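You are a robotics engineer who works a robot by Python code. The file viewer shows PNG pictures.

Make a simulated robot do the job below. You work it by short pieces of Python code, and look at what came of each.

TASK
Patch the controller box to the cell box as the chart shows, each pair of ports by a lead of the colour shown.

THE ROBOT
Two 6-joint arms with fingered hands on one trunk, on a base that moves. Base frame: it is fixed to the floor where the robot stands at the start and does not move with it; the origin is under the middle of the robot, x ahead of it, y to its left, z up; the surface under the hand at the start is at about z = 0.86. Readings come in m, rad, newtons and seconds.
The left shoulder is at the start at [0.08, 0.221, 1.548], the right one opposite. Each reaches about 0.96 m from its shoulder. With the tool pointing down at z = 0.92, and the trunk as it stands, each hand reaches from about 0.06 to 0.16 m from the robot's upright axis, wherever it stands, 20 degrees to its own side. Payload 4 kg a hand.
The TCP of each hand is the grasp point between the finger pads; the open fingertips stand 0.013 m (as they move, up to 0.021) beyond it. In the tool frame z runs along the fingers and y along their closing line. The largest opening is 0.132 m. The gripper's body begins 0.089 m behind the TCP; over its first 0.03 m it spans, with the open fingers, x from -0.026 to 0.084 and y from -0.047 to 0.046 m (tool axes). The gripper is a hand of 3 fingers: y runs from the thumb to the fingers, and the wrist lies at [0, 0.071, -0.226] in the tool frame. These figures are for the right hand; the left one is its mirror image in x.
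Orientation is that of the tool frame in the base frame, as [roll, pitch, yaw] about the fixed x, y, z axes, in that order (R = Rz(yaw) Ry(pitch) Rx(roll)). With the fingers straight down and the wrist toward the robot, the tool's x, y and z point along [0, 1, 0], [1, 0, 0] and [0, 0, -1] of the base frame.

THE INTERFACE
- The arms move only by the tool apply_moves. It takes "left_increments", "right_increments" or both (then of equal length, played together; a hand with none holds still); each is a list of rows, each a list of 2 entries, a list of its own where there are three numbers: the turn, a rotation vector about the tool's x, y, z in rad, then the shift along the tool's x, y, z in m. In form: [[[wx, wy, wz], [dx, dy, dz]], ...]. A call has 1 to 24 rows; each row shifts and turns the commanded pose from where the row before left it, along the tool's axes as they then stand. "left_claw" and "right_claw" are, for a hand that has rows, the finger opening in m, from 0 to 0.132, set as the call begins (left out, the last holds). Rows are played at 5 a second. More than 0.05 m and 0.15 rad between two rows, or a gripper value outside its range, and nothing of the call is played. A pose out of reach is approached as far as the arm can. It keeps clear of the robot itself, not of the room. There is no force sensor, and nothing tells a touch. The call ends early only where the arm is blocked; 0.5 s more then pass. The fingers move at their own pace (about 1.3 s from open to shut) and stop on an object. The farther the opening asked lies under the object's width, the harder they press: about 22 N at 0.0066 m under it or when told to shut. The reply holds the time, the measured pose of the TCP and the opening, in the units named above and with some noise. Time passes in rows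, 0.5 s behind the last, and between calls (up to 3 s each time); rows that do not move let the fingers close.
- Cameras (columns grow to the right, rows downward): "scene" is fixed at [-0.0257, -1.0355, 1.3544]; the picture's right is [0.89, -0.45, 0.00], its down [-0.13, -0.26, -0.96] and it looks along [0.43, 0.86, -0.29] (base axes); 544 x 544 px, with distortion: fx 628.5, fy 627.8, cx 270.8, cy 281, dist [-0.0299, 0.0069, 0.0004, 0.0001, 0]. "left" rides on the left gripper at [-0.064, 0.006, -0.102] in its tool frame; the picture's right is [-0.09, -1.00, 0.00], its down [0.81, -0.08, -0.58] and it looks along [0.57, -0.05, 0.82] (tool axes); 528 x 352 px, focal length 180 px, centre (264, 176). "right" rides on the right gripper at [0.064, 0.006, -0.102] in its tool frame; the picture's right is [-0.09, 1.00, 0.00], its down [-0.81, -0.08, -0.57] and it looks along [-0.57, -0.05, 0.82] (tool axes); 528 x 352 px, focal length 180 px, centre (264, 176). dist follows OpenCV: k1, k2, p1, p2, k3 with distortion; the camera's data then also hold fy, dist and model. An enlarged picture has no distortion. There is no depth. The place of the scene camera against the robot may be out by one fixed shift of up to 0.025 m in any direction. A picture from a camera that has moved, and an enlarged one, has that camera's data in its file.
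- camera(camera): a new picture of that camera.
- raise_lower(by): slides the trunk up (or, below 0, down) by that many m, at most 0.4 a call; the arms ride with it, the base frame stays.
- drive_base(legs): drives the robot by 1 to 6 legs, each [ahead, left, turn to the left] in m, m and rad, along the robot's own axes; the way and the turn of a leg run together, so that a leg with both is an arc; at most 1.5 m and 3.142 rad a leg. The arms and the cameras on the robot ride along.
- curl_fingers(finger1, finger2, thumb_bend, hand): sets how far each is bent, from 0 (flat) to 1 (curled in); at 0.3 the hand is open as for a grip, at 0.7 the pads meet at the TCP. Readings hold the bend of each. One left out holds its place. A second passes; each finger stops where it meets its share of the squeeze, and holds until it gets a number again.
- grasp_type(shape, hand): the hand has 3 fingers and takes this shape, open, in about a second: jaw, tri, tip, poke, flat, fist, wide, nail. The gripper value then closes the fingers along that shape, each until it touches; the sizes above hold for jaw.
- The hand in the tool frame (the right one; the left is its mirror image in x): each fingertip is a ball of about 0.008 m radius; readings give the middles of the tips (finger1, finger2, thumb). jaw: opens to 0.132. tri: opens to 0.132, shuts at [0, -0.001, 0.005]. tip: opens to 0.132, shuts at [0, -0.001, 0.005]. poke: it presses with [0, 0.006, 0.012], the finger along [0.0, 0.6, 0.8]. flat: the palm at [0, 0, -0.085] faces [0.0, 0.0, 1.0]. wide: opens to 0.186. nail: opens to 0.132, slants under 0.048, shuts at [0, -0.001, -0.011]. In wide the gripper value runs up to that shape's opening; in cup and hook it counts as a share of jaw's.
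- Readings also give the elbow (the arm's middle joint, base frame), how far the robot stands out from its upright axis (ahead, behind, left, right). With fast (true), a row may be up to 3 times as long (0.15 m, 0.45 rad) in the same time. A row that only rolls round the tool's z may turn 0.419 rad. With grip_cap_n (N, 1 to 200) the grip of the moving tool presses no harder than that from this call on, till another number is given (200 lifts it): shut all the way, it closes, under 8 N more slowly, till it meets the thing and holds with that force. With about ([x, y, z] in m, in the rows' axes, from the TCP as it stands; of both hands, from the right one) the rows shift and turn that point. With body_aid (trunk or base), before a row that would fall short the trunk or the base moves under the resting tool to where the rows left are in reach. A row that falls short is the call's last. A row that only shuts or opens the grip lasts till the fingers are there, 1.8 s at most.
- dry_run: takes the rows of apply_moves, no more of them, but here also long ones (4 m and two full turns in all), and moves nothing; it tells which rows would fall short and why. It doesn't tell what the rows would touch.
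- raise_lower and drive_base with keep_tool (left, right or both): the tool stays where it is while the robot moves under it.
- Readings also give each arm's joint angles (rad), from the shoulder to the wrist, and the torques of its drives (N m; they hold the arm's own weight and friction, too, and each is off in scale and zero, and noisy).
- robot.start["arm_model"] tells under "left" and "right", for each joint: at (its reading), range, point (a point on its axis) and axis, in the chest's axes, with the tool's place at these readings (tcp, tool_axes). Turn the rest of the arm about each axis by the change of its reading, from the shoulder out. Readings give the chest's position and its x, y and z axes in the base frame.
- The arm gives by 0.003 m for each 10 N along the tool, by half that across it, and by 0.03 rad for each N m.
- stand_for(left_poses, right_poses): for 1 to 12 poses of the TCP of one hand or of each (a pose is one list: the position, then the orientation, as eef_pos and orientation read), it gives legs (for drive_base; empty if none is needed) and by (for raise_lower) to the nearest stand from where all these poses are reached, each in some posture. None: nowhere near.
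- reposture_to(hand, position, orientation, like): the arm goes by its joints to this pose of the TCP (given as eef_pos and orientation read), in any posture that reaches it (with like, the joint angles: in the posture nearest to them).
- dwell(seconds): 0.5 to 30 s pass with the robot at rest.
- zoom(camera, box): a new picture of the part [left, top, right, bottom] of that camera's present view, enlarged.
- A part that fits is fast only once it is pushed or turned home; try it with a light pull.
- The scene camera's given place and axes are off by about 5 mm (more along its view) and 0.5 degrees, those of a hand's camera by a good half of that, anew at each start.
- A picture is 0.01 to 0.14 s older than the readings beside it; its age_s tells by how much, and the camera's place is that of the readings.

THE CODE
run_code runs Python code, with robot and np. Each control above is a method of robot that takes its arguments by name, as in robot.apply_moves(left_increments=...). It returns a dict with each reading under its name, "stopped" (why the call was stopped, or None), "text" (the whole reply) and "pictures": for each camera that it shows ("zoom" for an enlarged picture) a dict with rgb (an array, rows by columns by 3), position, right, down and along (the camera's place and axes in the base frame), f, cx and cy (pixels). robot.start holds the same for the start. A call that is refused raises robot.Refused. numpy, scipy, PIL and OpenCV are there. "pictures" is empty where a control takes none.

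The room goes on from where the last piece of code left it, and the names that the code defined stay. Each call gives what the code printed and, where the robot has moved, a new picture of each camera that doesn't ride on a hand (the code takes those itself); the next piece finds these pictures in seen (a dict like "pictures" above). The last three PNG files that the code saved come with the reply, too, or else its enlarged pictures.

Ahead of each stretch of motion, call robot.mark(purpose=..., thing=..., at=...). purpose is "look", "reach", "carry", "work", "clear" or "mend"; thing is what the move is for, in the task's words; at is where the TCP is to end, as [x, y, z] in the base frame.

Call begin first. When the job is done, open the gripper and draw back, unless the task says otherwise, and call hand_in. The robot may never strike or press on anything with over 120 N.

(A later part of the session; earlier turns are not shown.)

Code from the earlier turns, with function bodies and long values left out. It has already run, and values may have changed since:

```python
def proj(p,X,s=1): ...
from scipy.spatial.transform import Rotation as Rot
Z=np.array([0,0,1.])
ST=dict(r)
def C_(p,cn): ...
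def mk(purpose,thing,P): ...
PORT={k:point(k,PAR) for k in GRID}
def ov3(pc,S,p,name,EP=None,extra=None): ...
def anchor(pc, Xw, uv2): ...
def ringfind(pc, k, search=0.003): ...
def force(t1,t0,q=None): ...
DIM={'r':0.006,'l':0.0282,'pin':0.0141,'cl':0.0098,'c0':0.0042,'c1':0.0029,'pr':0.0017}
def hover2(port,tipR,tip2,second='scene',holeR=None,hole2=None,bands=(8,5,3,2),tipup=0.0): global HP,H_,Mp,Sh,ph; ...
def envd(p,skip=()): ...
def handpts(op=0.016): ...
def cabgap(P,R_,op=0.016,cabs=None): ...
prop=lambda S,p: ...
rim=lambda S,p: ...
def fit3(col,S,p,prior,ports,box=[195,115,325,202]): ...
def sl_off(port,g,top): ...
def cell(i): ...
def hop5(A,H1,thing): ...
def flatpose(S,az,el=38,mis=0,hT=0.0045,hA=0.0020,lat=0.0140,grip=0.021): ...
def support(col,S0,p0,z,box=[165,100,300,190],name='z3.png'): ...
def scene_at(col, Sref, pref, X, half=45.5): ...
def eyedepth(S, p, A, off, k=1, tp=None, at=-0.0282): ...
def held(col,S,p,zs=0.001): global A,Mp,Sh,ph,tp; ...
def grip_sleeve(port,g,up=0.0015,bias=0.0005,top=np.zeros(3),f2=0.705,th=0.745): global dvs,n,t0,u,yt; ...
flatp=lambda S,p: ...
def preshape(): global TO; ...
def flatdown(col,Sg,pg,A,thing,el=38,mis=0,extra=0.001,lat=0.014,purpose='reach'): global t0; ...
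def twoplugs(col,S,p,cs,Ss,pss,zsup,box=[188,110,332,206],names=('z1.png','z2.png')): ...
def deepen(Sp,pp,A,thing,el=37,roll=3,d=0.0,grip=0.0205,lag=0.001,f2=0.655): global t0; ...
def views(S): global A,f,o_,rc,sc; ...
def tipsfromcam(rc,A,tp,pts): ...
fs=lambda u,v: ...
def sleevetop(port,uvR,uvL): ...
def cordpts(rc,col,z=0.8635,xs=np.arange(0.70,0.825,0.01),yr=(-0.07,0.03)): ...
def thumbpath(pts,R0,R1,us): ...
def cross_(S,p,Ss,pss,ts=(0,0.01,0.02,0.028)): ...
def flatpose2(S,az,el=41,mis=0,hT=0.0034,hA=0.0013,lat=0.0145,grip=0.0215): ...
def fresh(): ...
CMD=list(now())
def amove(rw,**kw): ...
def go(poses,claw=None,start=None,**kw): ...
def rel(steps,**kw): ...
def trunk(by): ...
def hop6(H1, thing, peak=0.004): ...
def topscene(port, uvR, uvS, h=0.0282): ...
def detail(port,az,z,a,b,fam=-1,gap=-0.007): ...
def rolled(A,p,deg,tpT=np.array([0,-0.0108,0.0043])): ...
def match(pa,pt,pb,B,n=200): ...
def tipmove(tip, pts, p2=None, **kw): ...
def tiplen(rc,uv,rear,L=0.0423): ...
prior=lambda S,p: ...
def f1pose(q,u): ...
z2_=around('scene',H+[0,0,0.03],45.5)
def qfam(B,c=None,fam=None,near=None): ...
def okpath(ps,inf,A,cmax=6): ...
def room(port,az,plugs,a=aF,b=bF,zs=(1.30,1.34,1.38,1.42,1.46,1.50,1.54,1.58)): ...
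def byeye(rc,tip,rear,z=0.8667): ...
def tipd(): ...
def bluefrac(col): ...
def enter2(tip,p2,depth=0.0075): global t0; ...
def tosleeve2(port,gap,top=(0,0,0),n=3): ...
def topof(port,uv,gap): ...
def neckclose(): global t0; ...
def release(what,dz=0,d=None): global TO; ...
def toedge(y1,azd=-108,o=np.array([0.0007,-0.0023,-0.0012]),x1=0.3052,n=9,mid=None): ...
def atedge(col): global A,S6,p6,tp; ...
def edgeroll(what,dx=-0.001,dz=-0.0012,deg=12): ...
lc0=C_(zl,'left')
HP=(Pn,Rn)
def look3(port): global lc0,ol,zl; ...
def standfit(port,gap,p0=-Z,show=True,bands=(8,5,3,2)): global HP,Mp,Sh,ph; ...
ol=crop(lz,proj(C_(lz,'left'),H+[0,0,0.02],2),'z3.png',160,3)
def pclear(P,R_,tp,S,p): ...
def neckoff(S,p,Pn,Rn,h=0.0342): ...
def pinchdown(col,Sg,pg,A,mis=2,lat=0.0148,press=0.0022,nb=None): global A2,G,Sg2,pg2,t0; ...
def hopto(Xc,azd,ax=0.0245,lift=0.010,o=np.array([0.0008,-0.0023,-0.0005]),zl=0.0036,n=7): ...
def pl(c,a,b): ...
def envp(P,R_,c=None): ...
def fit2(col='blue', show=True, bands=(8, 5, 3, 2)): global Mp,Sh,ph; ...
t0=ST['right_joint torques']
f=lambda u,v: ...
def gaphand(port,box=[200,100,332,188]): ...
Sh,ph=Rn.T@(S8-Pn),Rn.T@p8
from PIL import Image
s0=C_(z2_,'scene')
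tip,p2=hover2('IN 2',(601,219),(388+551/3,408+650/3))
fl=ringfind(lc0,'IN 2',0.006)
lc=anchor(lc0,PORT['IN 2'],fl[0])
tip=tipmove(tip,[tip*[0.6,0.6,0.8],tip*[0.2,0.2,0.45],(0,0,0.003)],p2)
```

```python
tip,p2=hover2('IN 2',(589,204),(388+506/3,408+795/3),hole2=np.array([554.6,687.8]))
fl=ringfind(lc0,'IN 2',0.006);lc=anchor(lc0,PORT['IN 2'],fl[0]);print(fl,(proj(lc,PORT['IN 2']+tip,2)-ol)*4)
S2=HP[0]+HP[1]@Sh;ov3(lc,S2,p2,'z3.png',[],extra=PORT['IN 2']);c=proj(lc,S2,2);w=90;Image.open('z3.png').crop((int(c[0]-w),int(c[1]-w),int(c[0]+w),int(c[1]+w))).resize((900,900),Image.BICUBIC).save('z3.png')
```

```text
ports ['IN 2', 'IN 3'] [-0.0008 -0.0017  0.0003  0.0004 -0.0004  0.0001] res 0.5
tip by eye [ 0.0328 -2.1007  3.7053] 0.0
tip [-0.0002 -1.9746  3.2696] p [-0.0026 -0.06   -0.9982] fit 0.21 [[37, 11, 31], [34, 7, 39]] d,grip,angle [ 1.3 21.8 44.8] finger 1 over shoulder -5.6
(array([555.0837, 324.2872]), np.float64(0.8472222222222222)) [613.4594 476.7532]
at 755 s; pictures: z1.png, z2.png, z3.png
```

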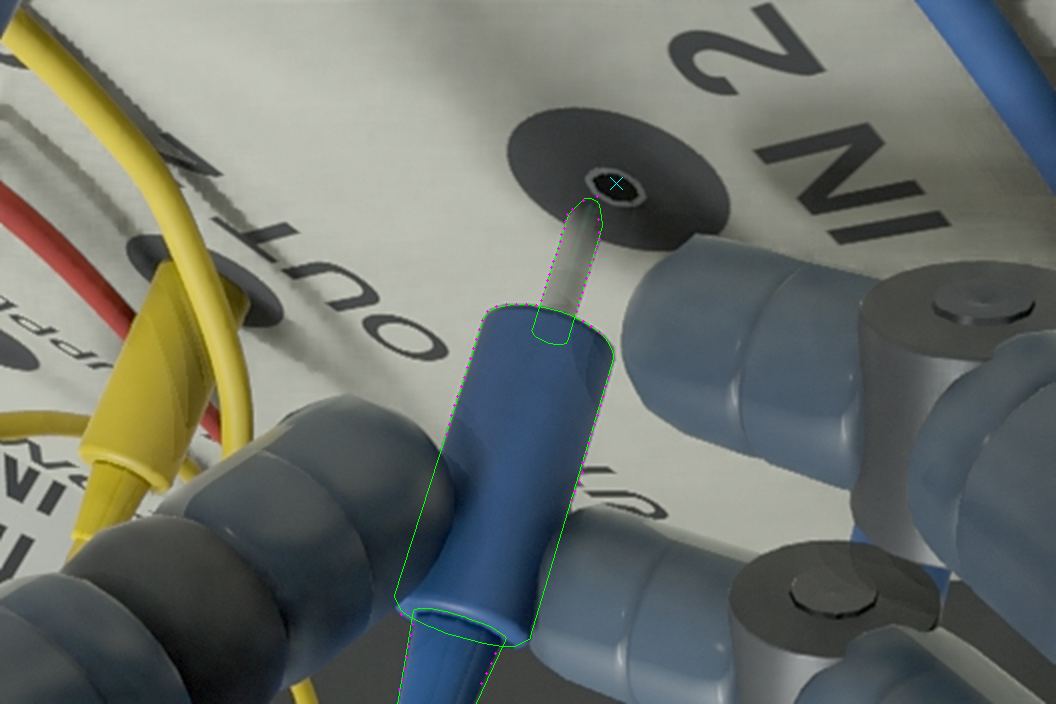

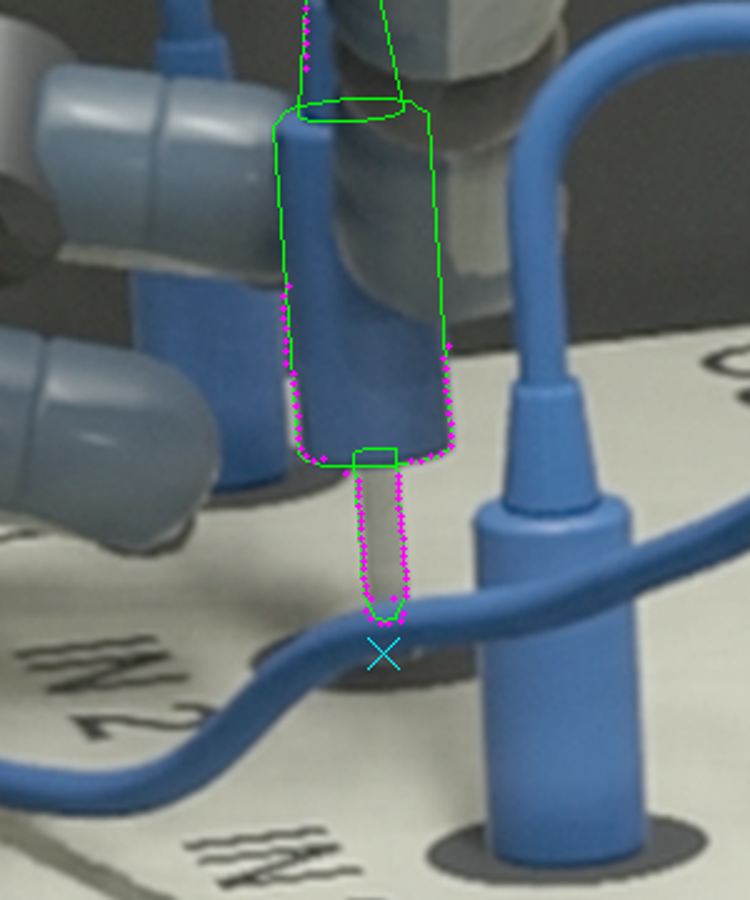

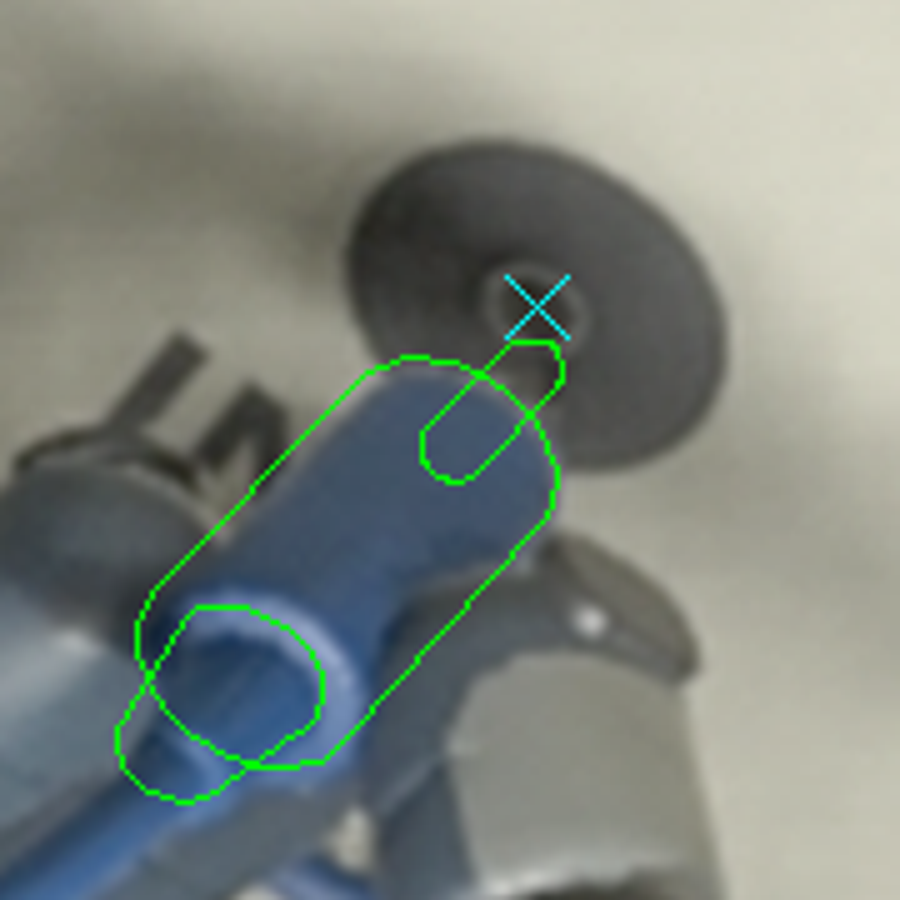

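```python
tip=tipmove(tip,[(0,0,0.0018)])
```

```text
t 755.4 err [ 1.3 -1.6 -0.2] to CMD [ 1.3 -1.6 -0.2] [-0.001 -0.004 -0.002] cz 1.5406
[[0.0121, 0.0212, 0.0052], [-0.0123, 0.011, 0.0043], [0.0003, -0.0101, 0.0041]]
at 755 s; pictures: scene
```

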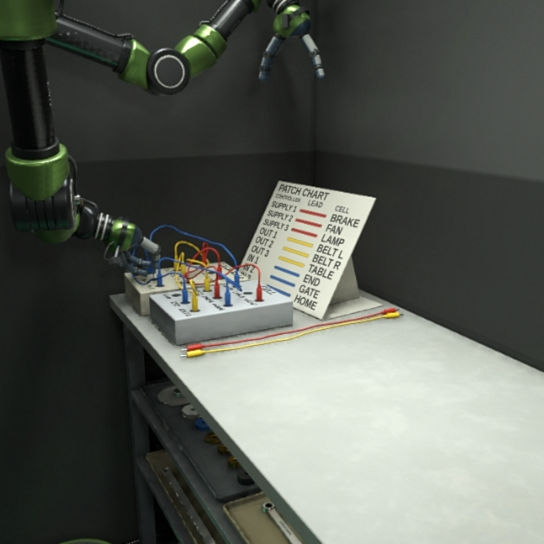

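```python
look3('IN 2')
```

```text
crop origin (388, 408)
left origin (404, 214)
at 755 s; pictures: z1.png, z2.png, z3.png
```

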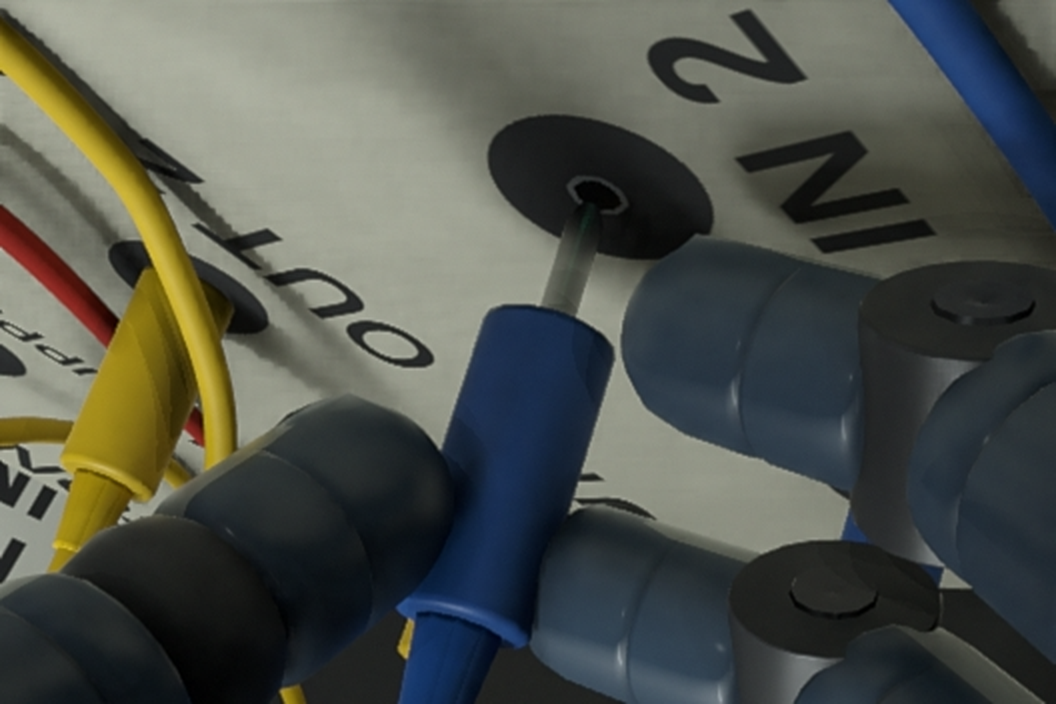

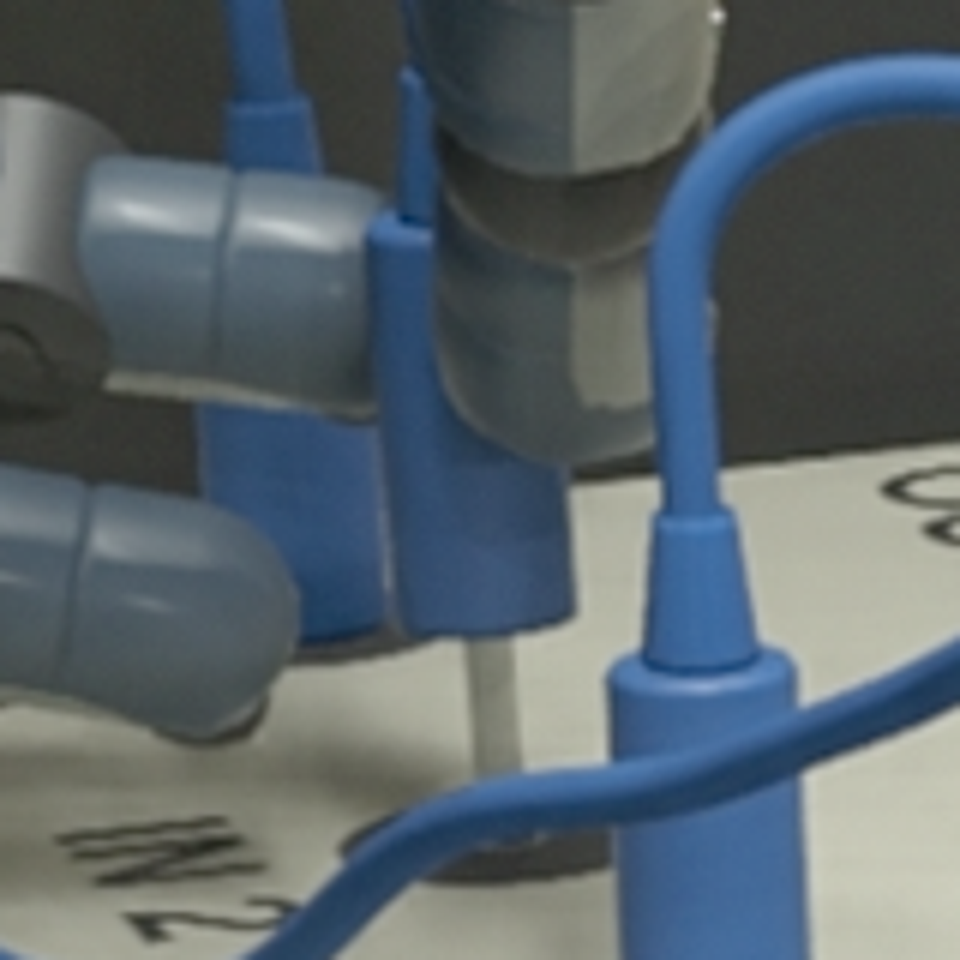

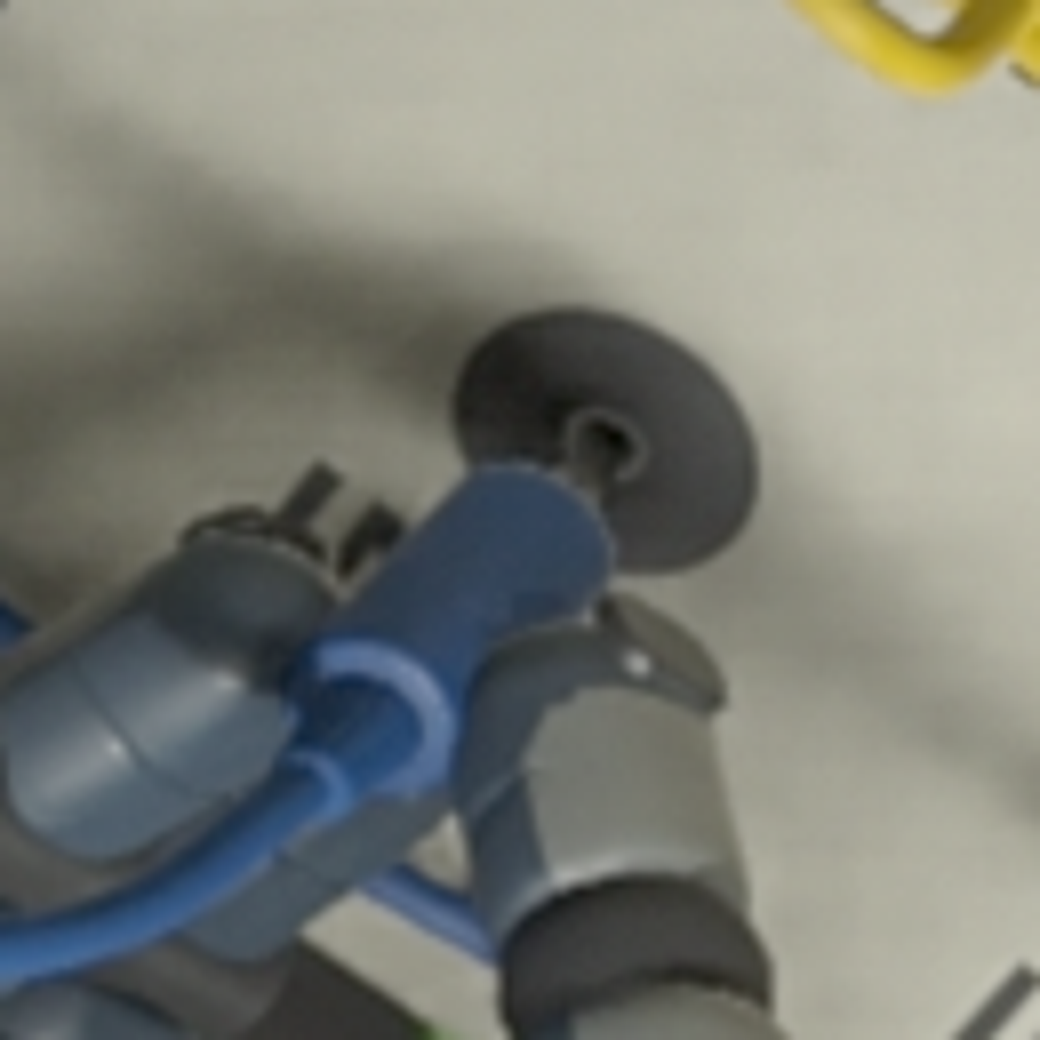

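```python
tip,p2=hover2('IN 2',(589,202),(388+501/3,408+820/3),hole2=np.array([554.6,687.8]))
```

```text
ports ['IN 2', 'IN 3'] [-0.0006 -0.0017  0.0005  0.0005 -0.0003 -0.    ] res 0.4
tip by eye [ 0.0263 -0.5405  1.5407] 0.0
tip [ 0.0925 -0.2878  1.2362] p [-0.0013 -0.0593 -0.9982] fit 0.22 [[38, 11, 34], [35, 7, 38]] d,grip,angle [ 1.6 21.9 44.8] finger 1 over shoulder -5.5
at 755 s; pictures: z1.png, z2.png
```

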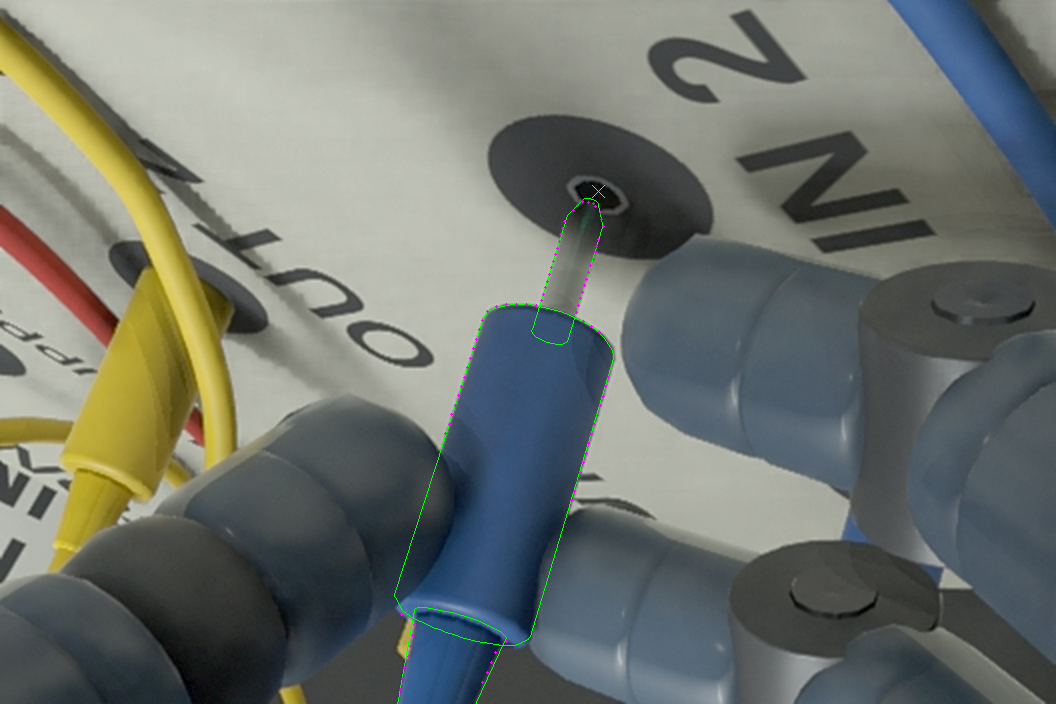

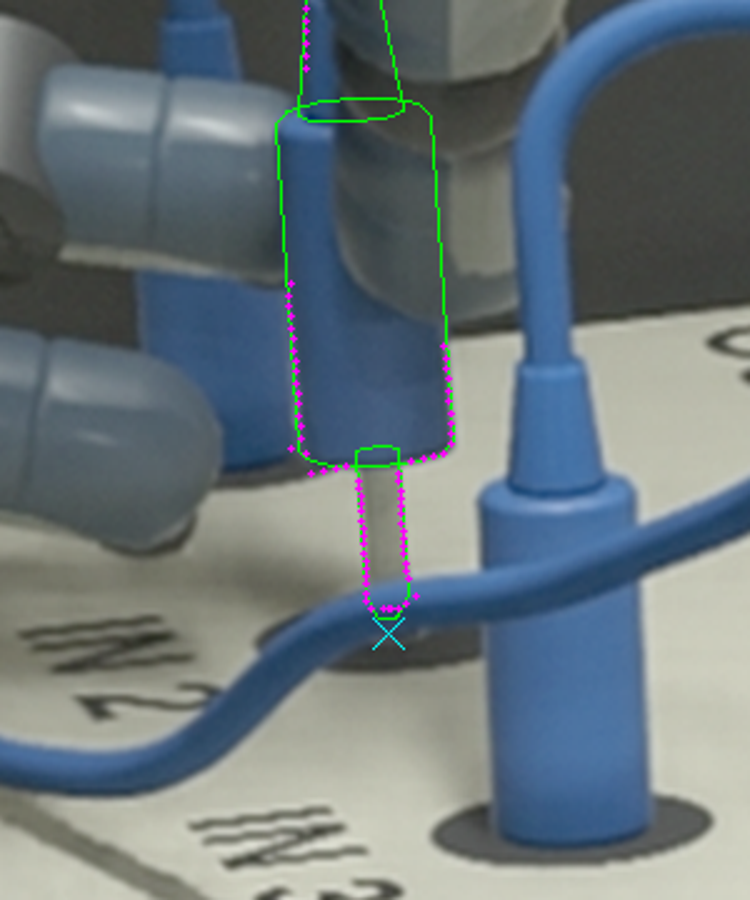

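```python
def enter3(tip,p2,L=((-0.001,0.1),(-0.003,0.6),(-0.0055,1),(-0.0078,1))):
    global t0
    tt=Sh+ph*DIM['pin'];P,R_=CMD;T0=P+R_@tt;rv=np.cross(p2,-Z);ps=[];t0=ST['right_joint torques']
    for zz,u in L:
        R1=Rot.from_rotvec(rv*u).as_matrix()@R_;ps.append((T0+np.array([0,0,zz])-tip-R1@tt,R1))
    go(ps);print(ST['right_fingertips'],force(ST['right_joint torques'],t0))
print(DIM);enter3(tip,p2)
```

```text
{'r': 0.006, 'l': 0.0282, 'pin': 0.0141, 'cl': 0.0098, 'c0': 0.0042, 'c1': 0.0029, 'pr': 0.0017}
t 756.7 err [-1.5 -0.4  0.3] to CMD [-1.5 -0.4  0.3] [ 0.002 -0.001 -0.002] cz 1.5406
[[0.0121, 0.0212, 0.0052], [-0.0123, 0.011, 0.0043], [0.0003, -0.0101, 0.0041]] [ 0.7986  0.0378 -3.5107]
at 757 s; pictures: scene
```

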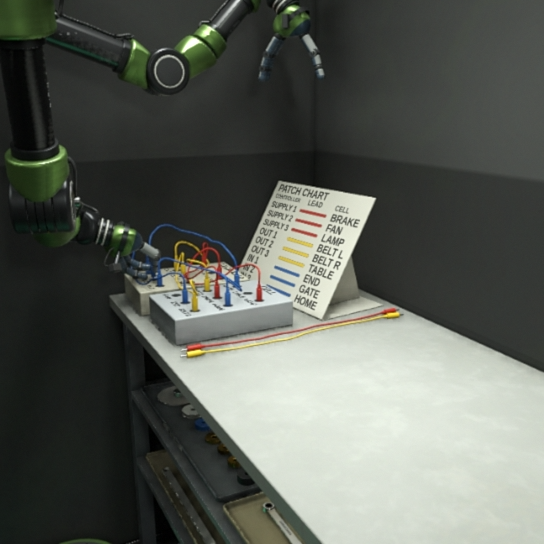

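```python
look3('IN 2')
```

```text
crop origin (388, 408)
left origin (404, 214)
at 757 s; pictures: z1.png, z2.png, z3.png
```

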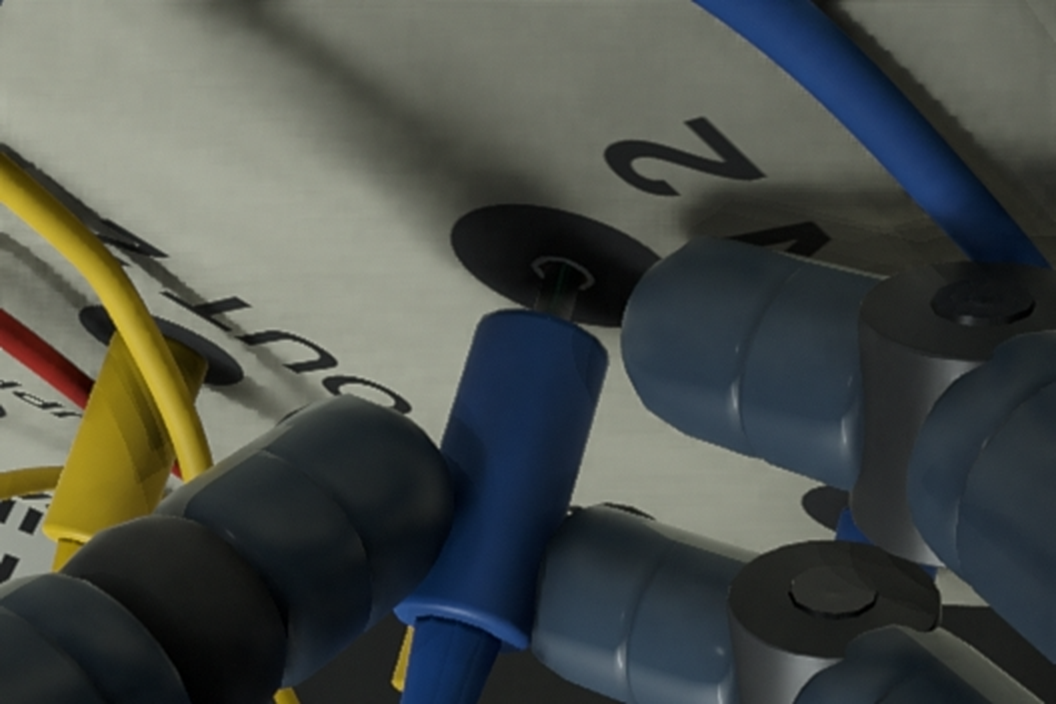

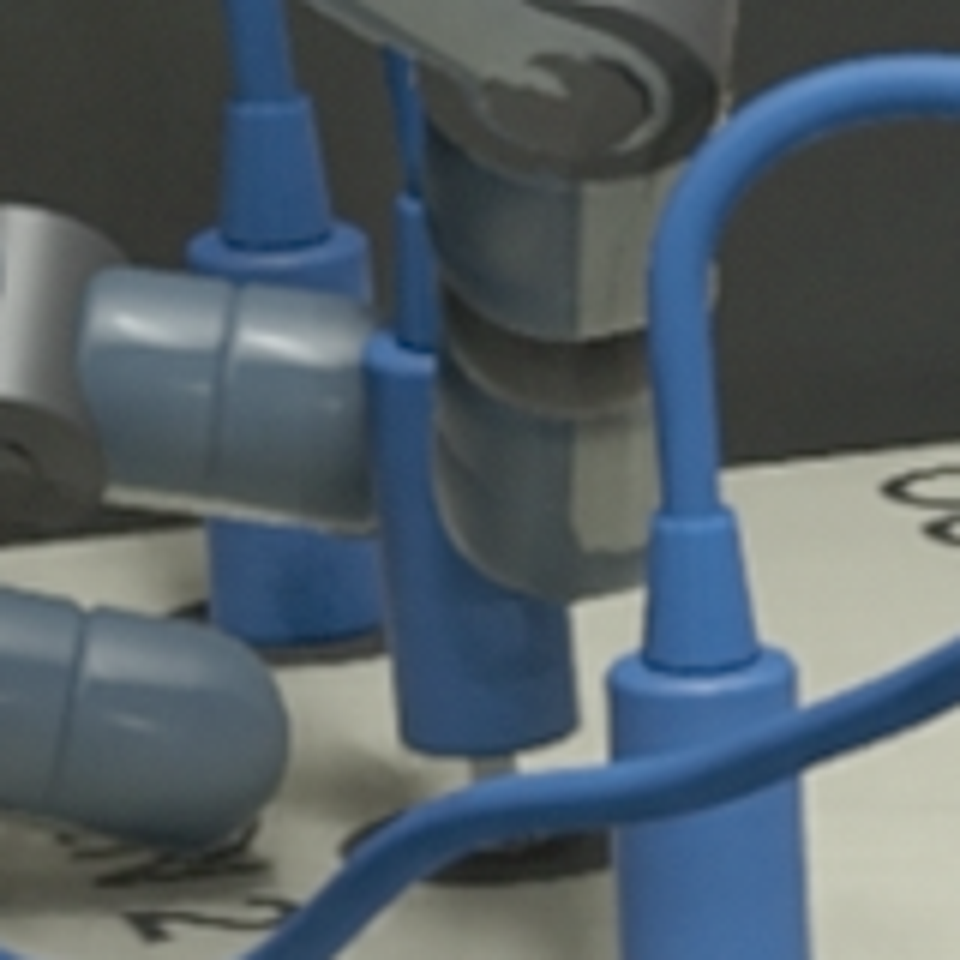

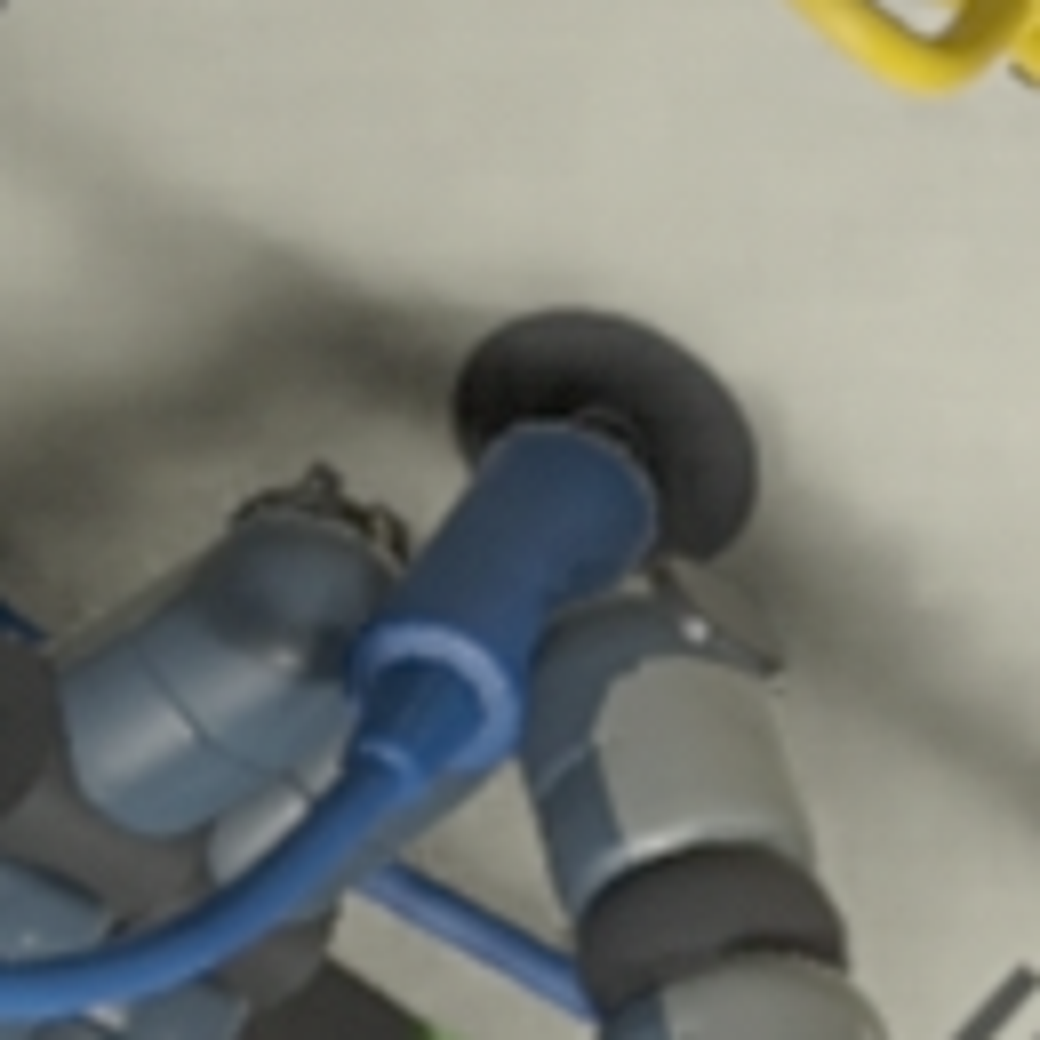

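```python
tosleeve2('IN 2',0.0098)
```

```text
shift [ 4.6501  1.0555 13.6925] turn 3.3
t 758.0 err [ 0.6 -2.2 -2.5] to CMD [ 0.6 -2.2 -2.5] [ 0.001 -0.004 -0.   ] cz 1.5406
at 758 s; pictures: scene, 3144_zoom.png, 3145_zoom.png, 3146_zoom.png
```

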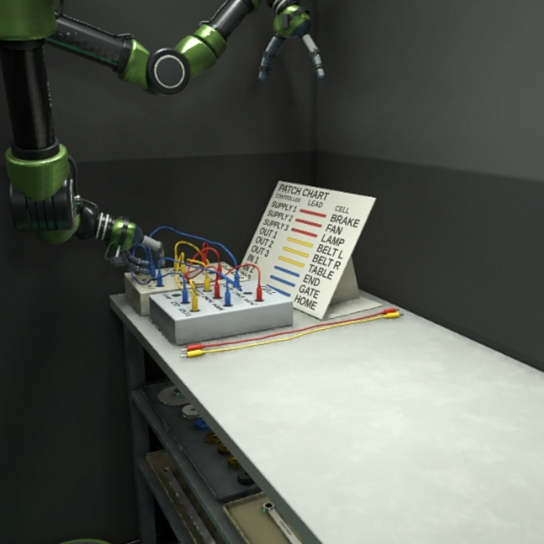

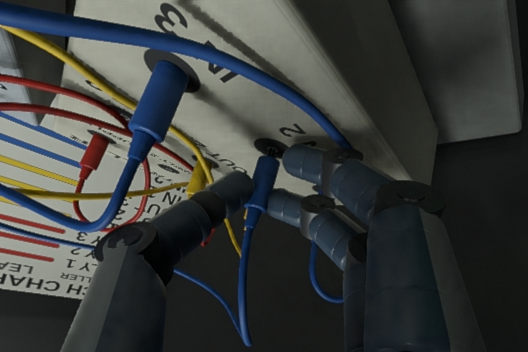

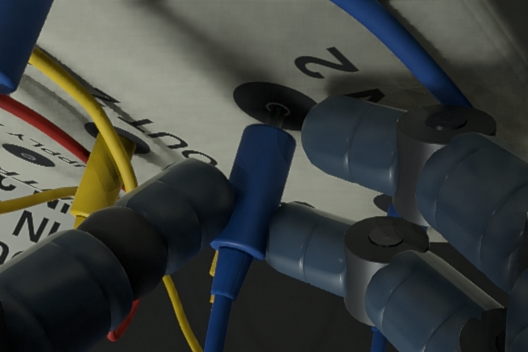

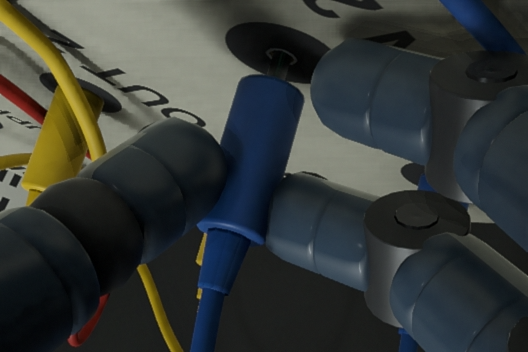

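```python
S2,p2=standfit('IN 2',0.007,p0=-Z,bands=(10,6,3,2));Pn,Rn=HP;dv,u,n=neckoff(S2,p2,Pn,Rn);print(pclear(Pn,Rn,ST['right_fingertips'],S2,p2))
```

```text
rings 0.83 0.83 shoulder [-0.5  0.3  6.9] p [ 0.0463 -0.0296 -0.9985] fit 0.26 [[55, 17, 16], [63, 9, 12], [52, 0, 17]] [-4.1 33.6 43. ]
[[-16.6, -0.0, 21.0], [-6.8, 16.4, 36.6], [15.4, -18.1, 45.1]]
to go: along 1.8 across -2.6 up -0.2 line tilt 3.9
([1.4, 2.8, 14.3], np.float64(13.0))
at 758 s; pictures: z1.png, z2.png, z3.png
```

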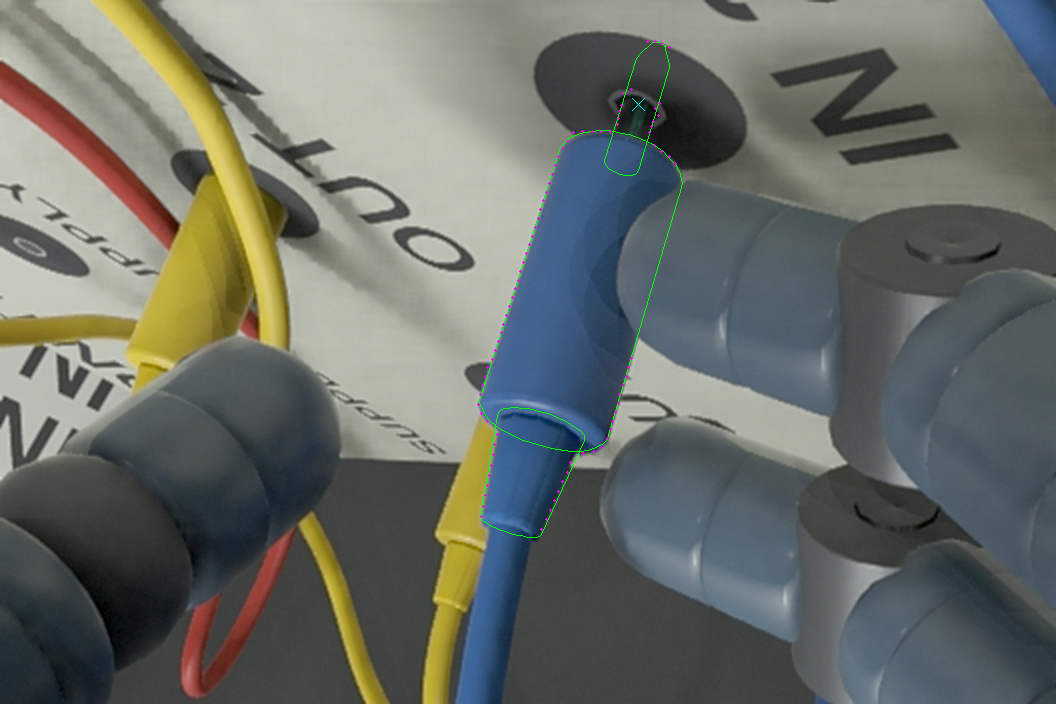

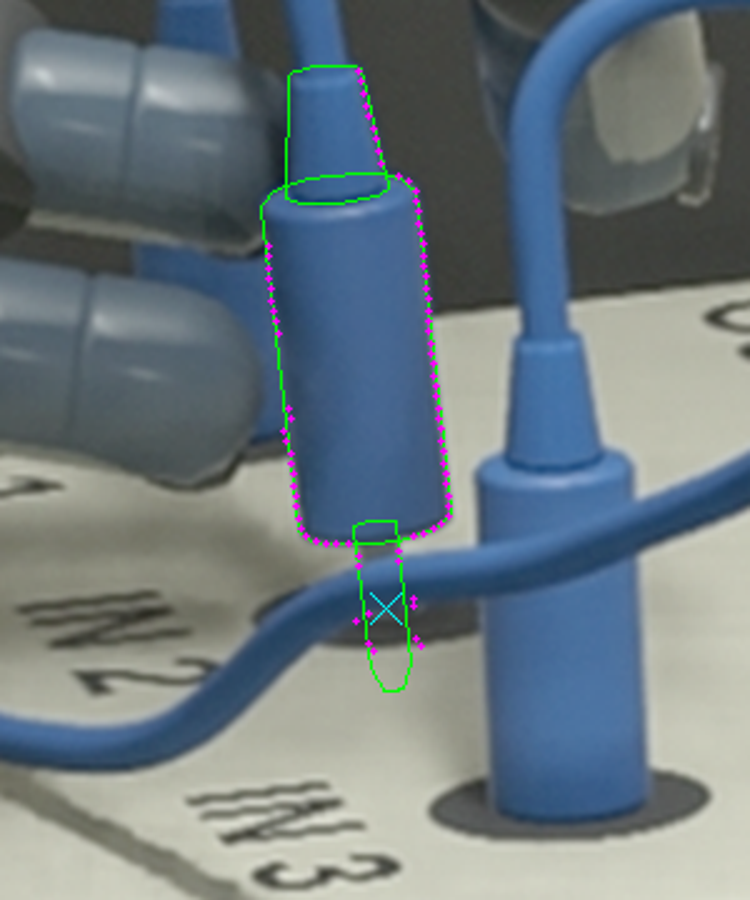

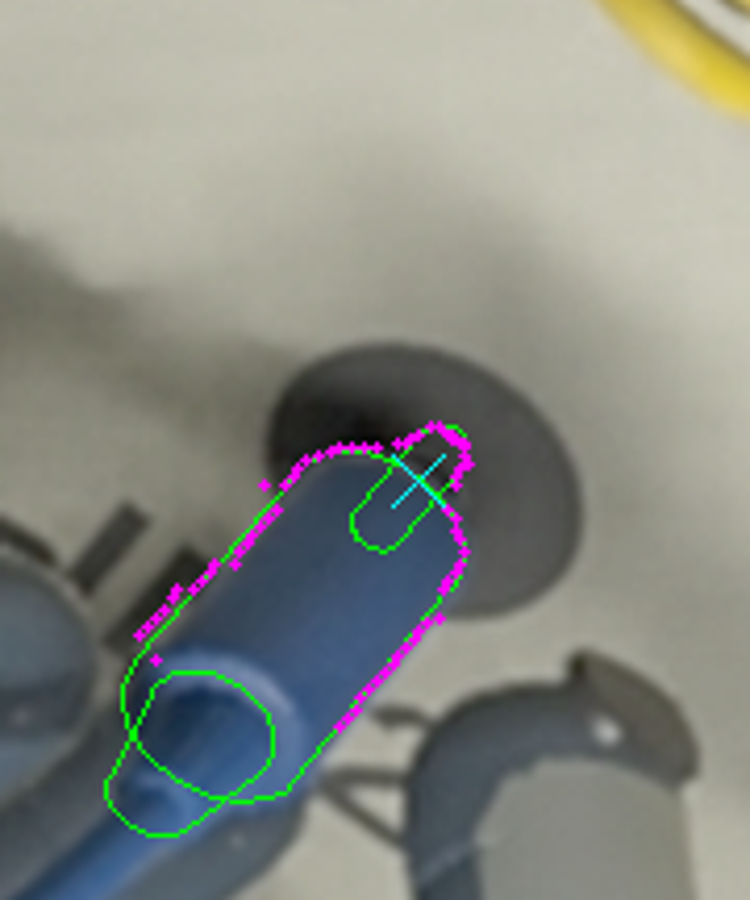

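```python
rel([n*-0.0026+u*0.0007])
```

```text
t 758.9 None moved [-2.4574 -0.6915  0.0401] asked [-2.6605 -0.4098 -0.0631] to CMD [ 0.6 -1.4 -1.5] [[0.0119, 0.0204, 0.0049], [-0.0123, 0.0199, 0.0048], [0.0002, -0.021, 0.0045]] [0.63, 0.63, 0.63]
at 759 s; pictures: scene, 3155_zoom.png, 3157_zoom.png, 3158_zoom.png
```

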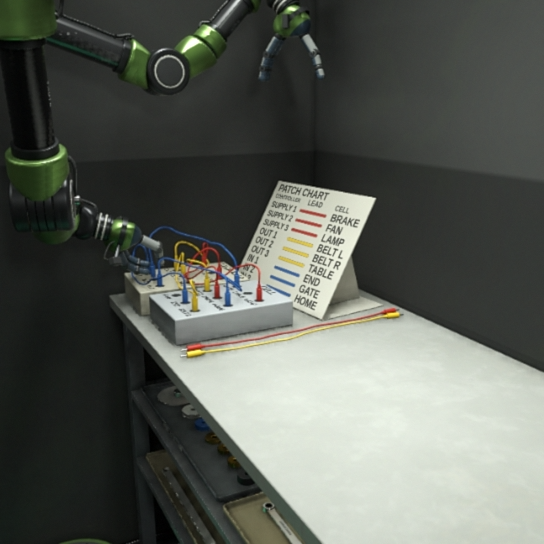

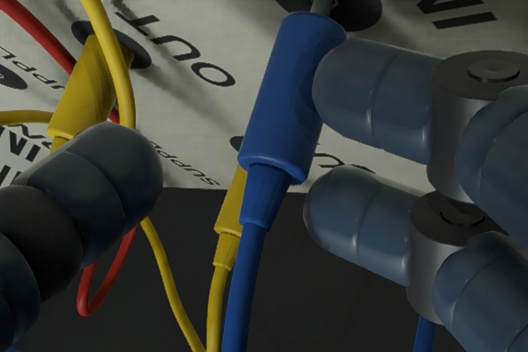

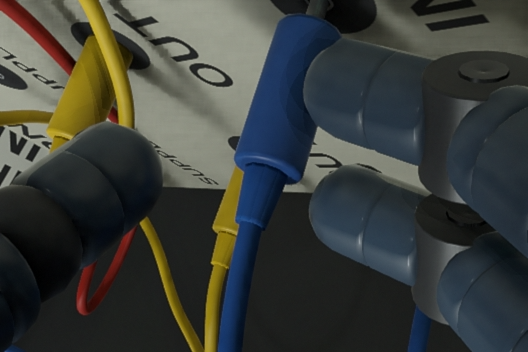

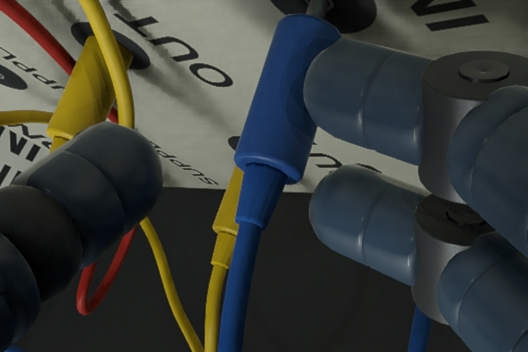

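```python
S2,p2=standfit('IN 2',0.007,p0=p2,bands=(6,3,2));Pn,Rn=HP;dv,u,n=neckoff(S2,p2,Pn,Rn);print(pclear(Pn,Rn,ST['right_fingertips'],S2,p2))
for f in('z1.png',): pass
```

```text
rings 0.85 0.83 shoulder [-0.5  0.3  7. ] p [ 0.0491 -0.0274 -0.9984] fit 0.29 [[55, 17, 18], [70, 10, 15], [58, 0, 17]] [-1.8 33.9 42.9]
[[-18.3, -1.3, 22.1], [-9.7, 16.1, 36.5], [13.2, -18.9, 45.6]]
to go: along 1.5 across -0.4 up -0.7 line tilt 3.8
([3.2, 3.7, 13.5], np.float64(14.1))
at 759 s; pictures: z1.png, z2.png, z3.png
```

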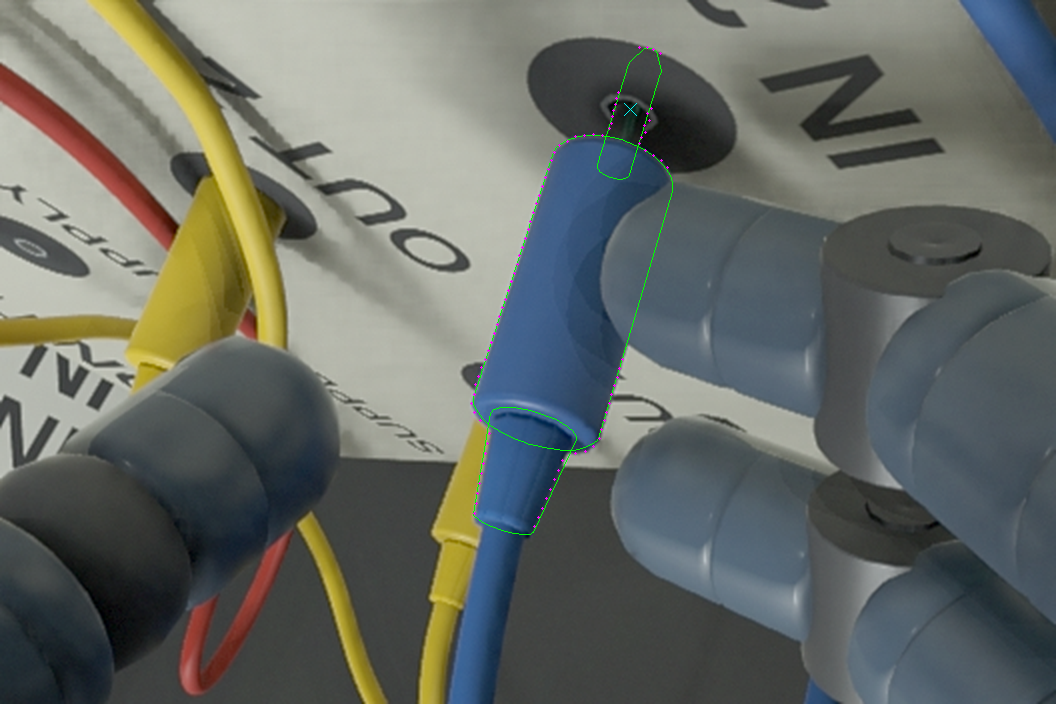

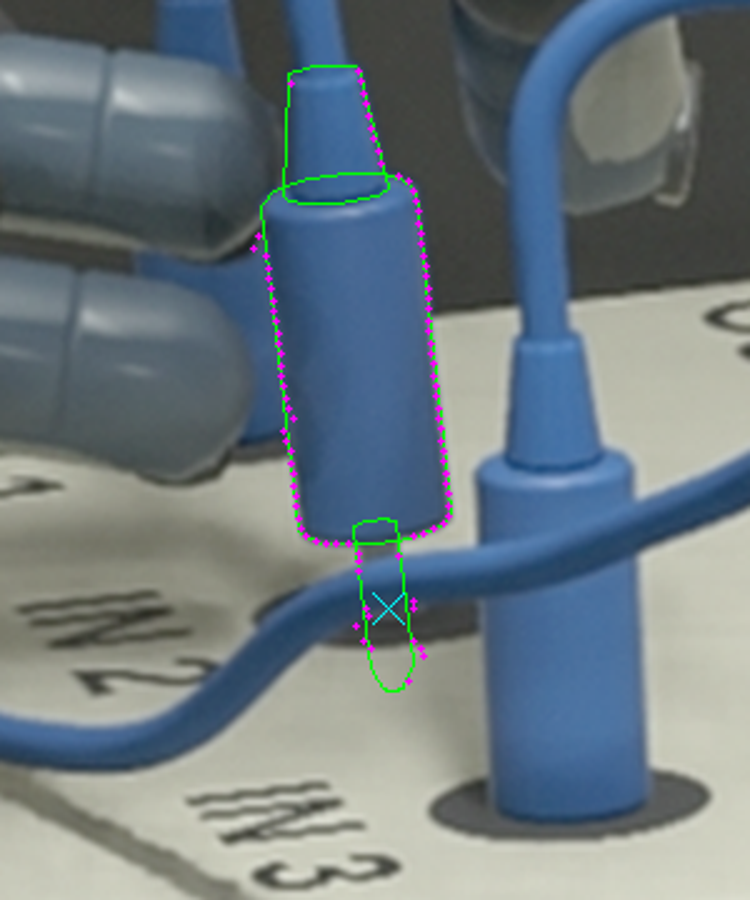

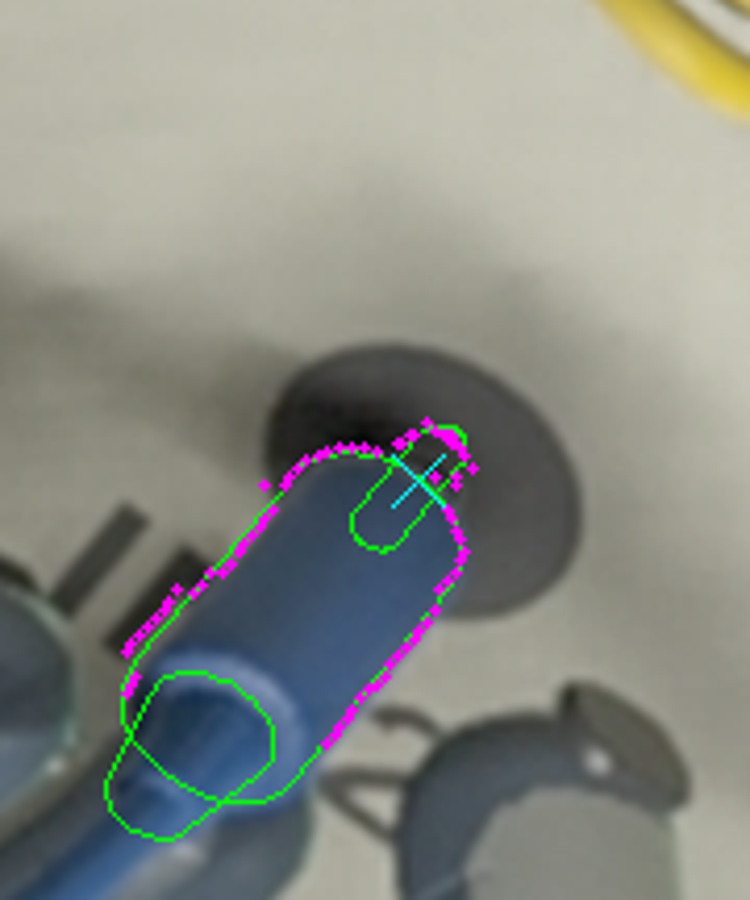

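```python
neckclose()
if 15<tipd()<22: rel([n*0.0005-Z*0.002,n*0.0003-u*0.0004-Z*0.004,-Z*0.004,-Z*0.0035,-Z*0.003]);print(force(ST['right_joint torques'],t0))
```

```text
[[0.0121, 0.0207, 0.0056], [-0.0116, 0.0086, 0.0059], [-0.0006, -0.0012, -0.0003]] 16.0
t 761.7 None moved [-0.3963  2.9452 -8.0677] asked [  0.8932  -0.0424 -16.4814] to CMD [-0.4  1.   7.3] [[0.0121, 0.0207, 0.0056], [-0.0126, 0.0044, 0.0048], [0.0, -0.0074, 0.0045]] [0.62, 0.72, 0.7]
[  1.7239   1.4884 -17.9499]
at 762 s; pictures: scene, 3167_zoom.png, 3169_zoom.png, 3170_zoom.png
```

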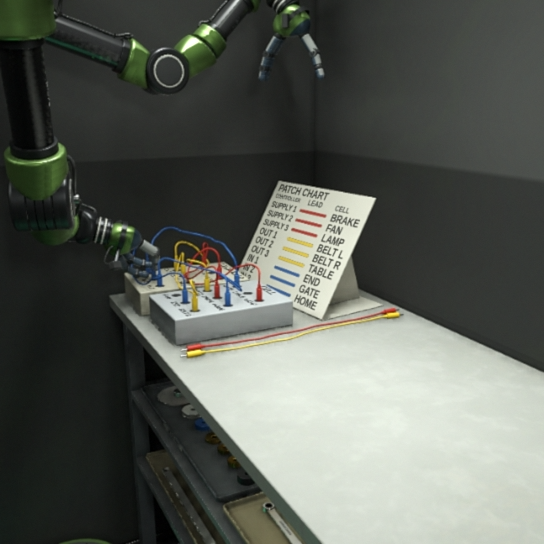

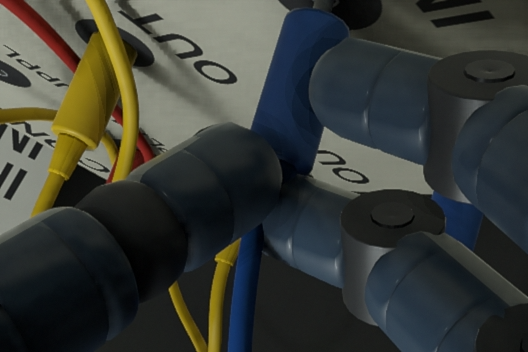

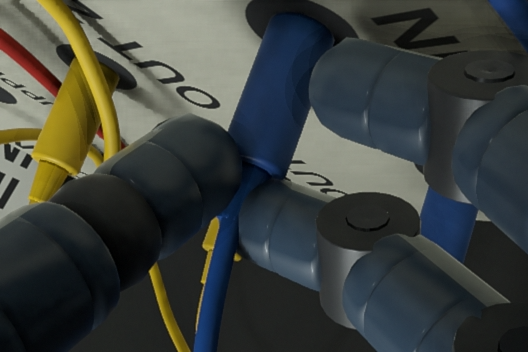

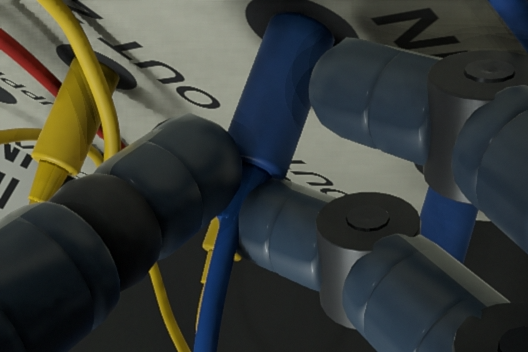

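```python
look3('IN 2');gaphand('IN 2')
```

```text
crop origin (388, 408)
left origin (404, 212)
ring 0.60 [(np.float64(0.4), [0.015, 0.0], np.float64(0.16)), (np.float64(0.0), [0.02, 0.003], np.float64(0.17))]
at 762 s; pictures: z2.png, z3.png, z1.png
```

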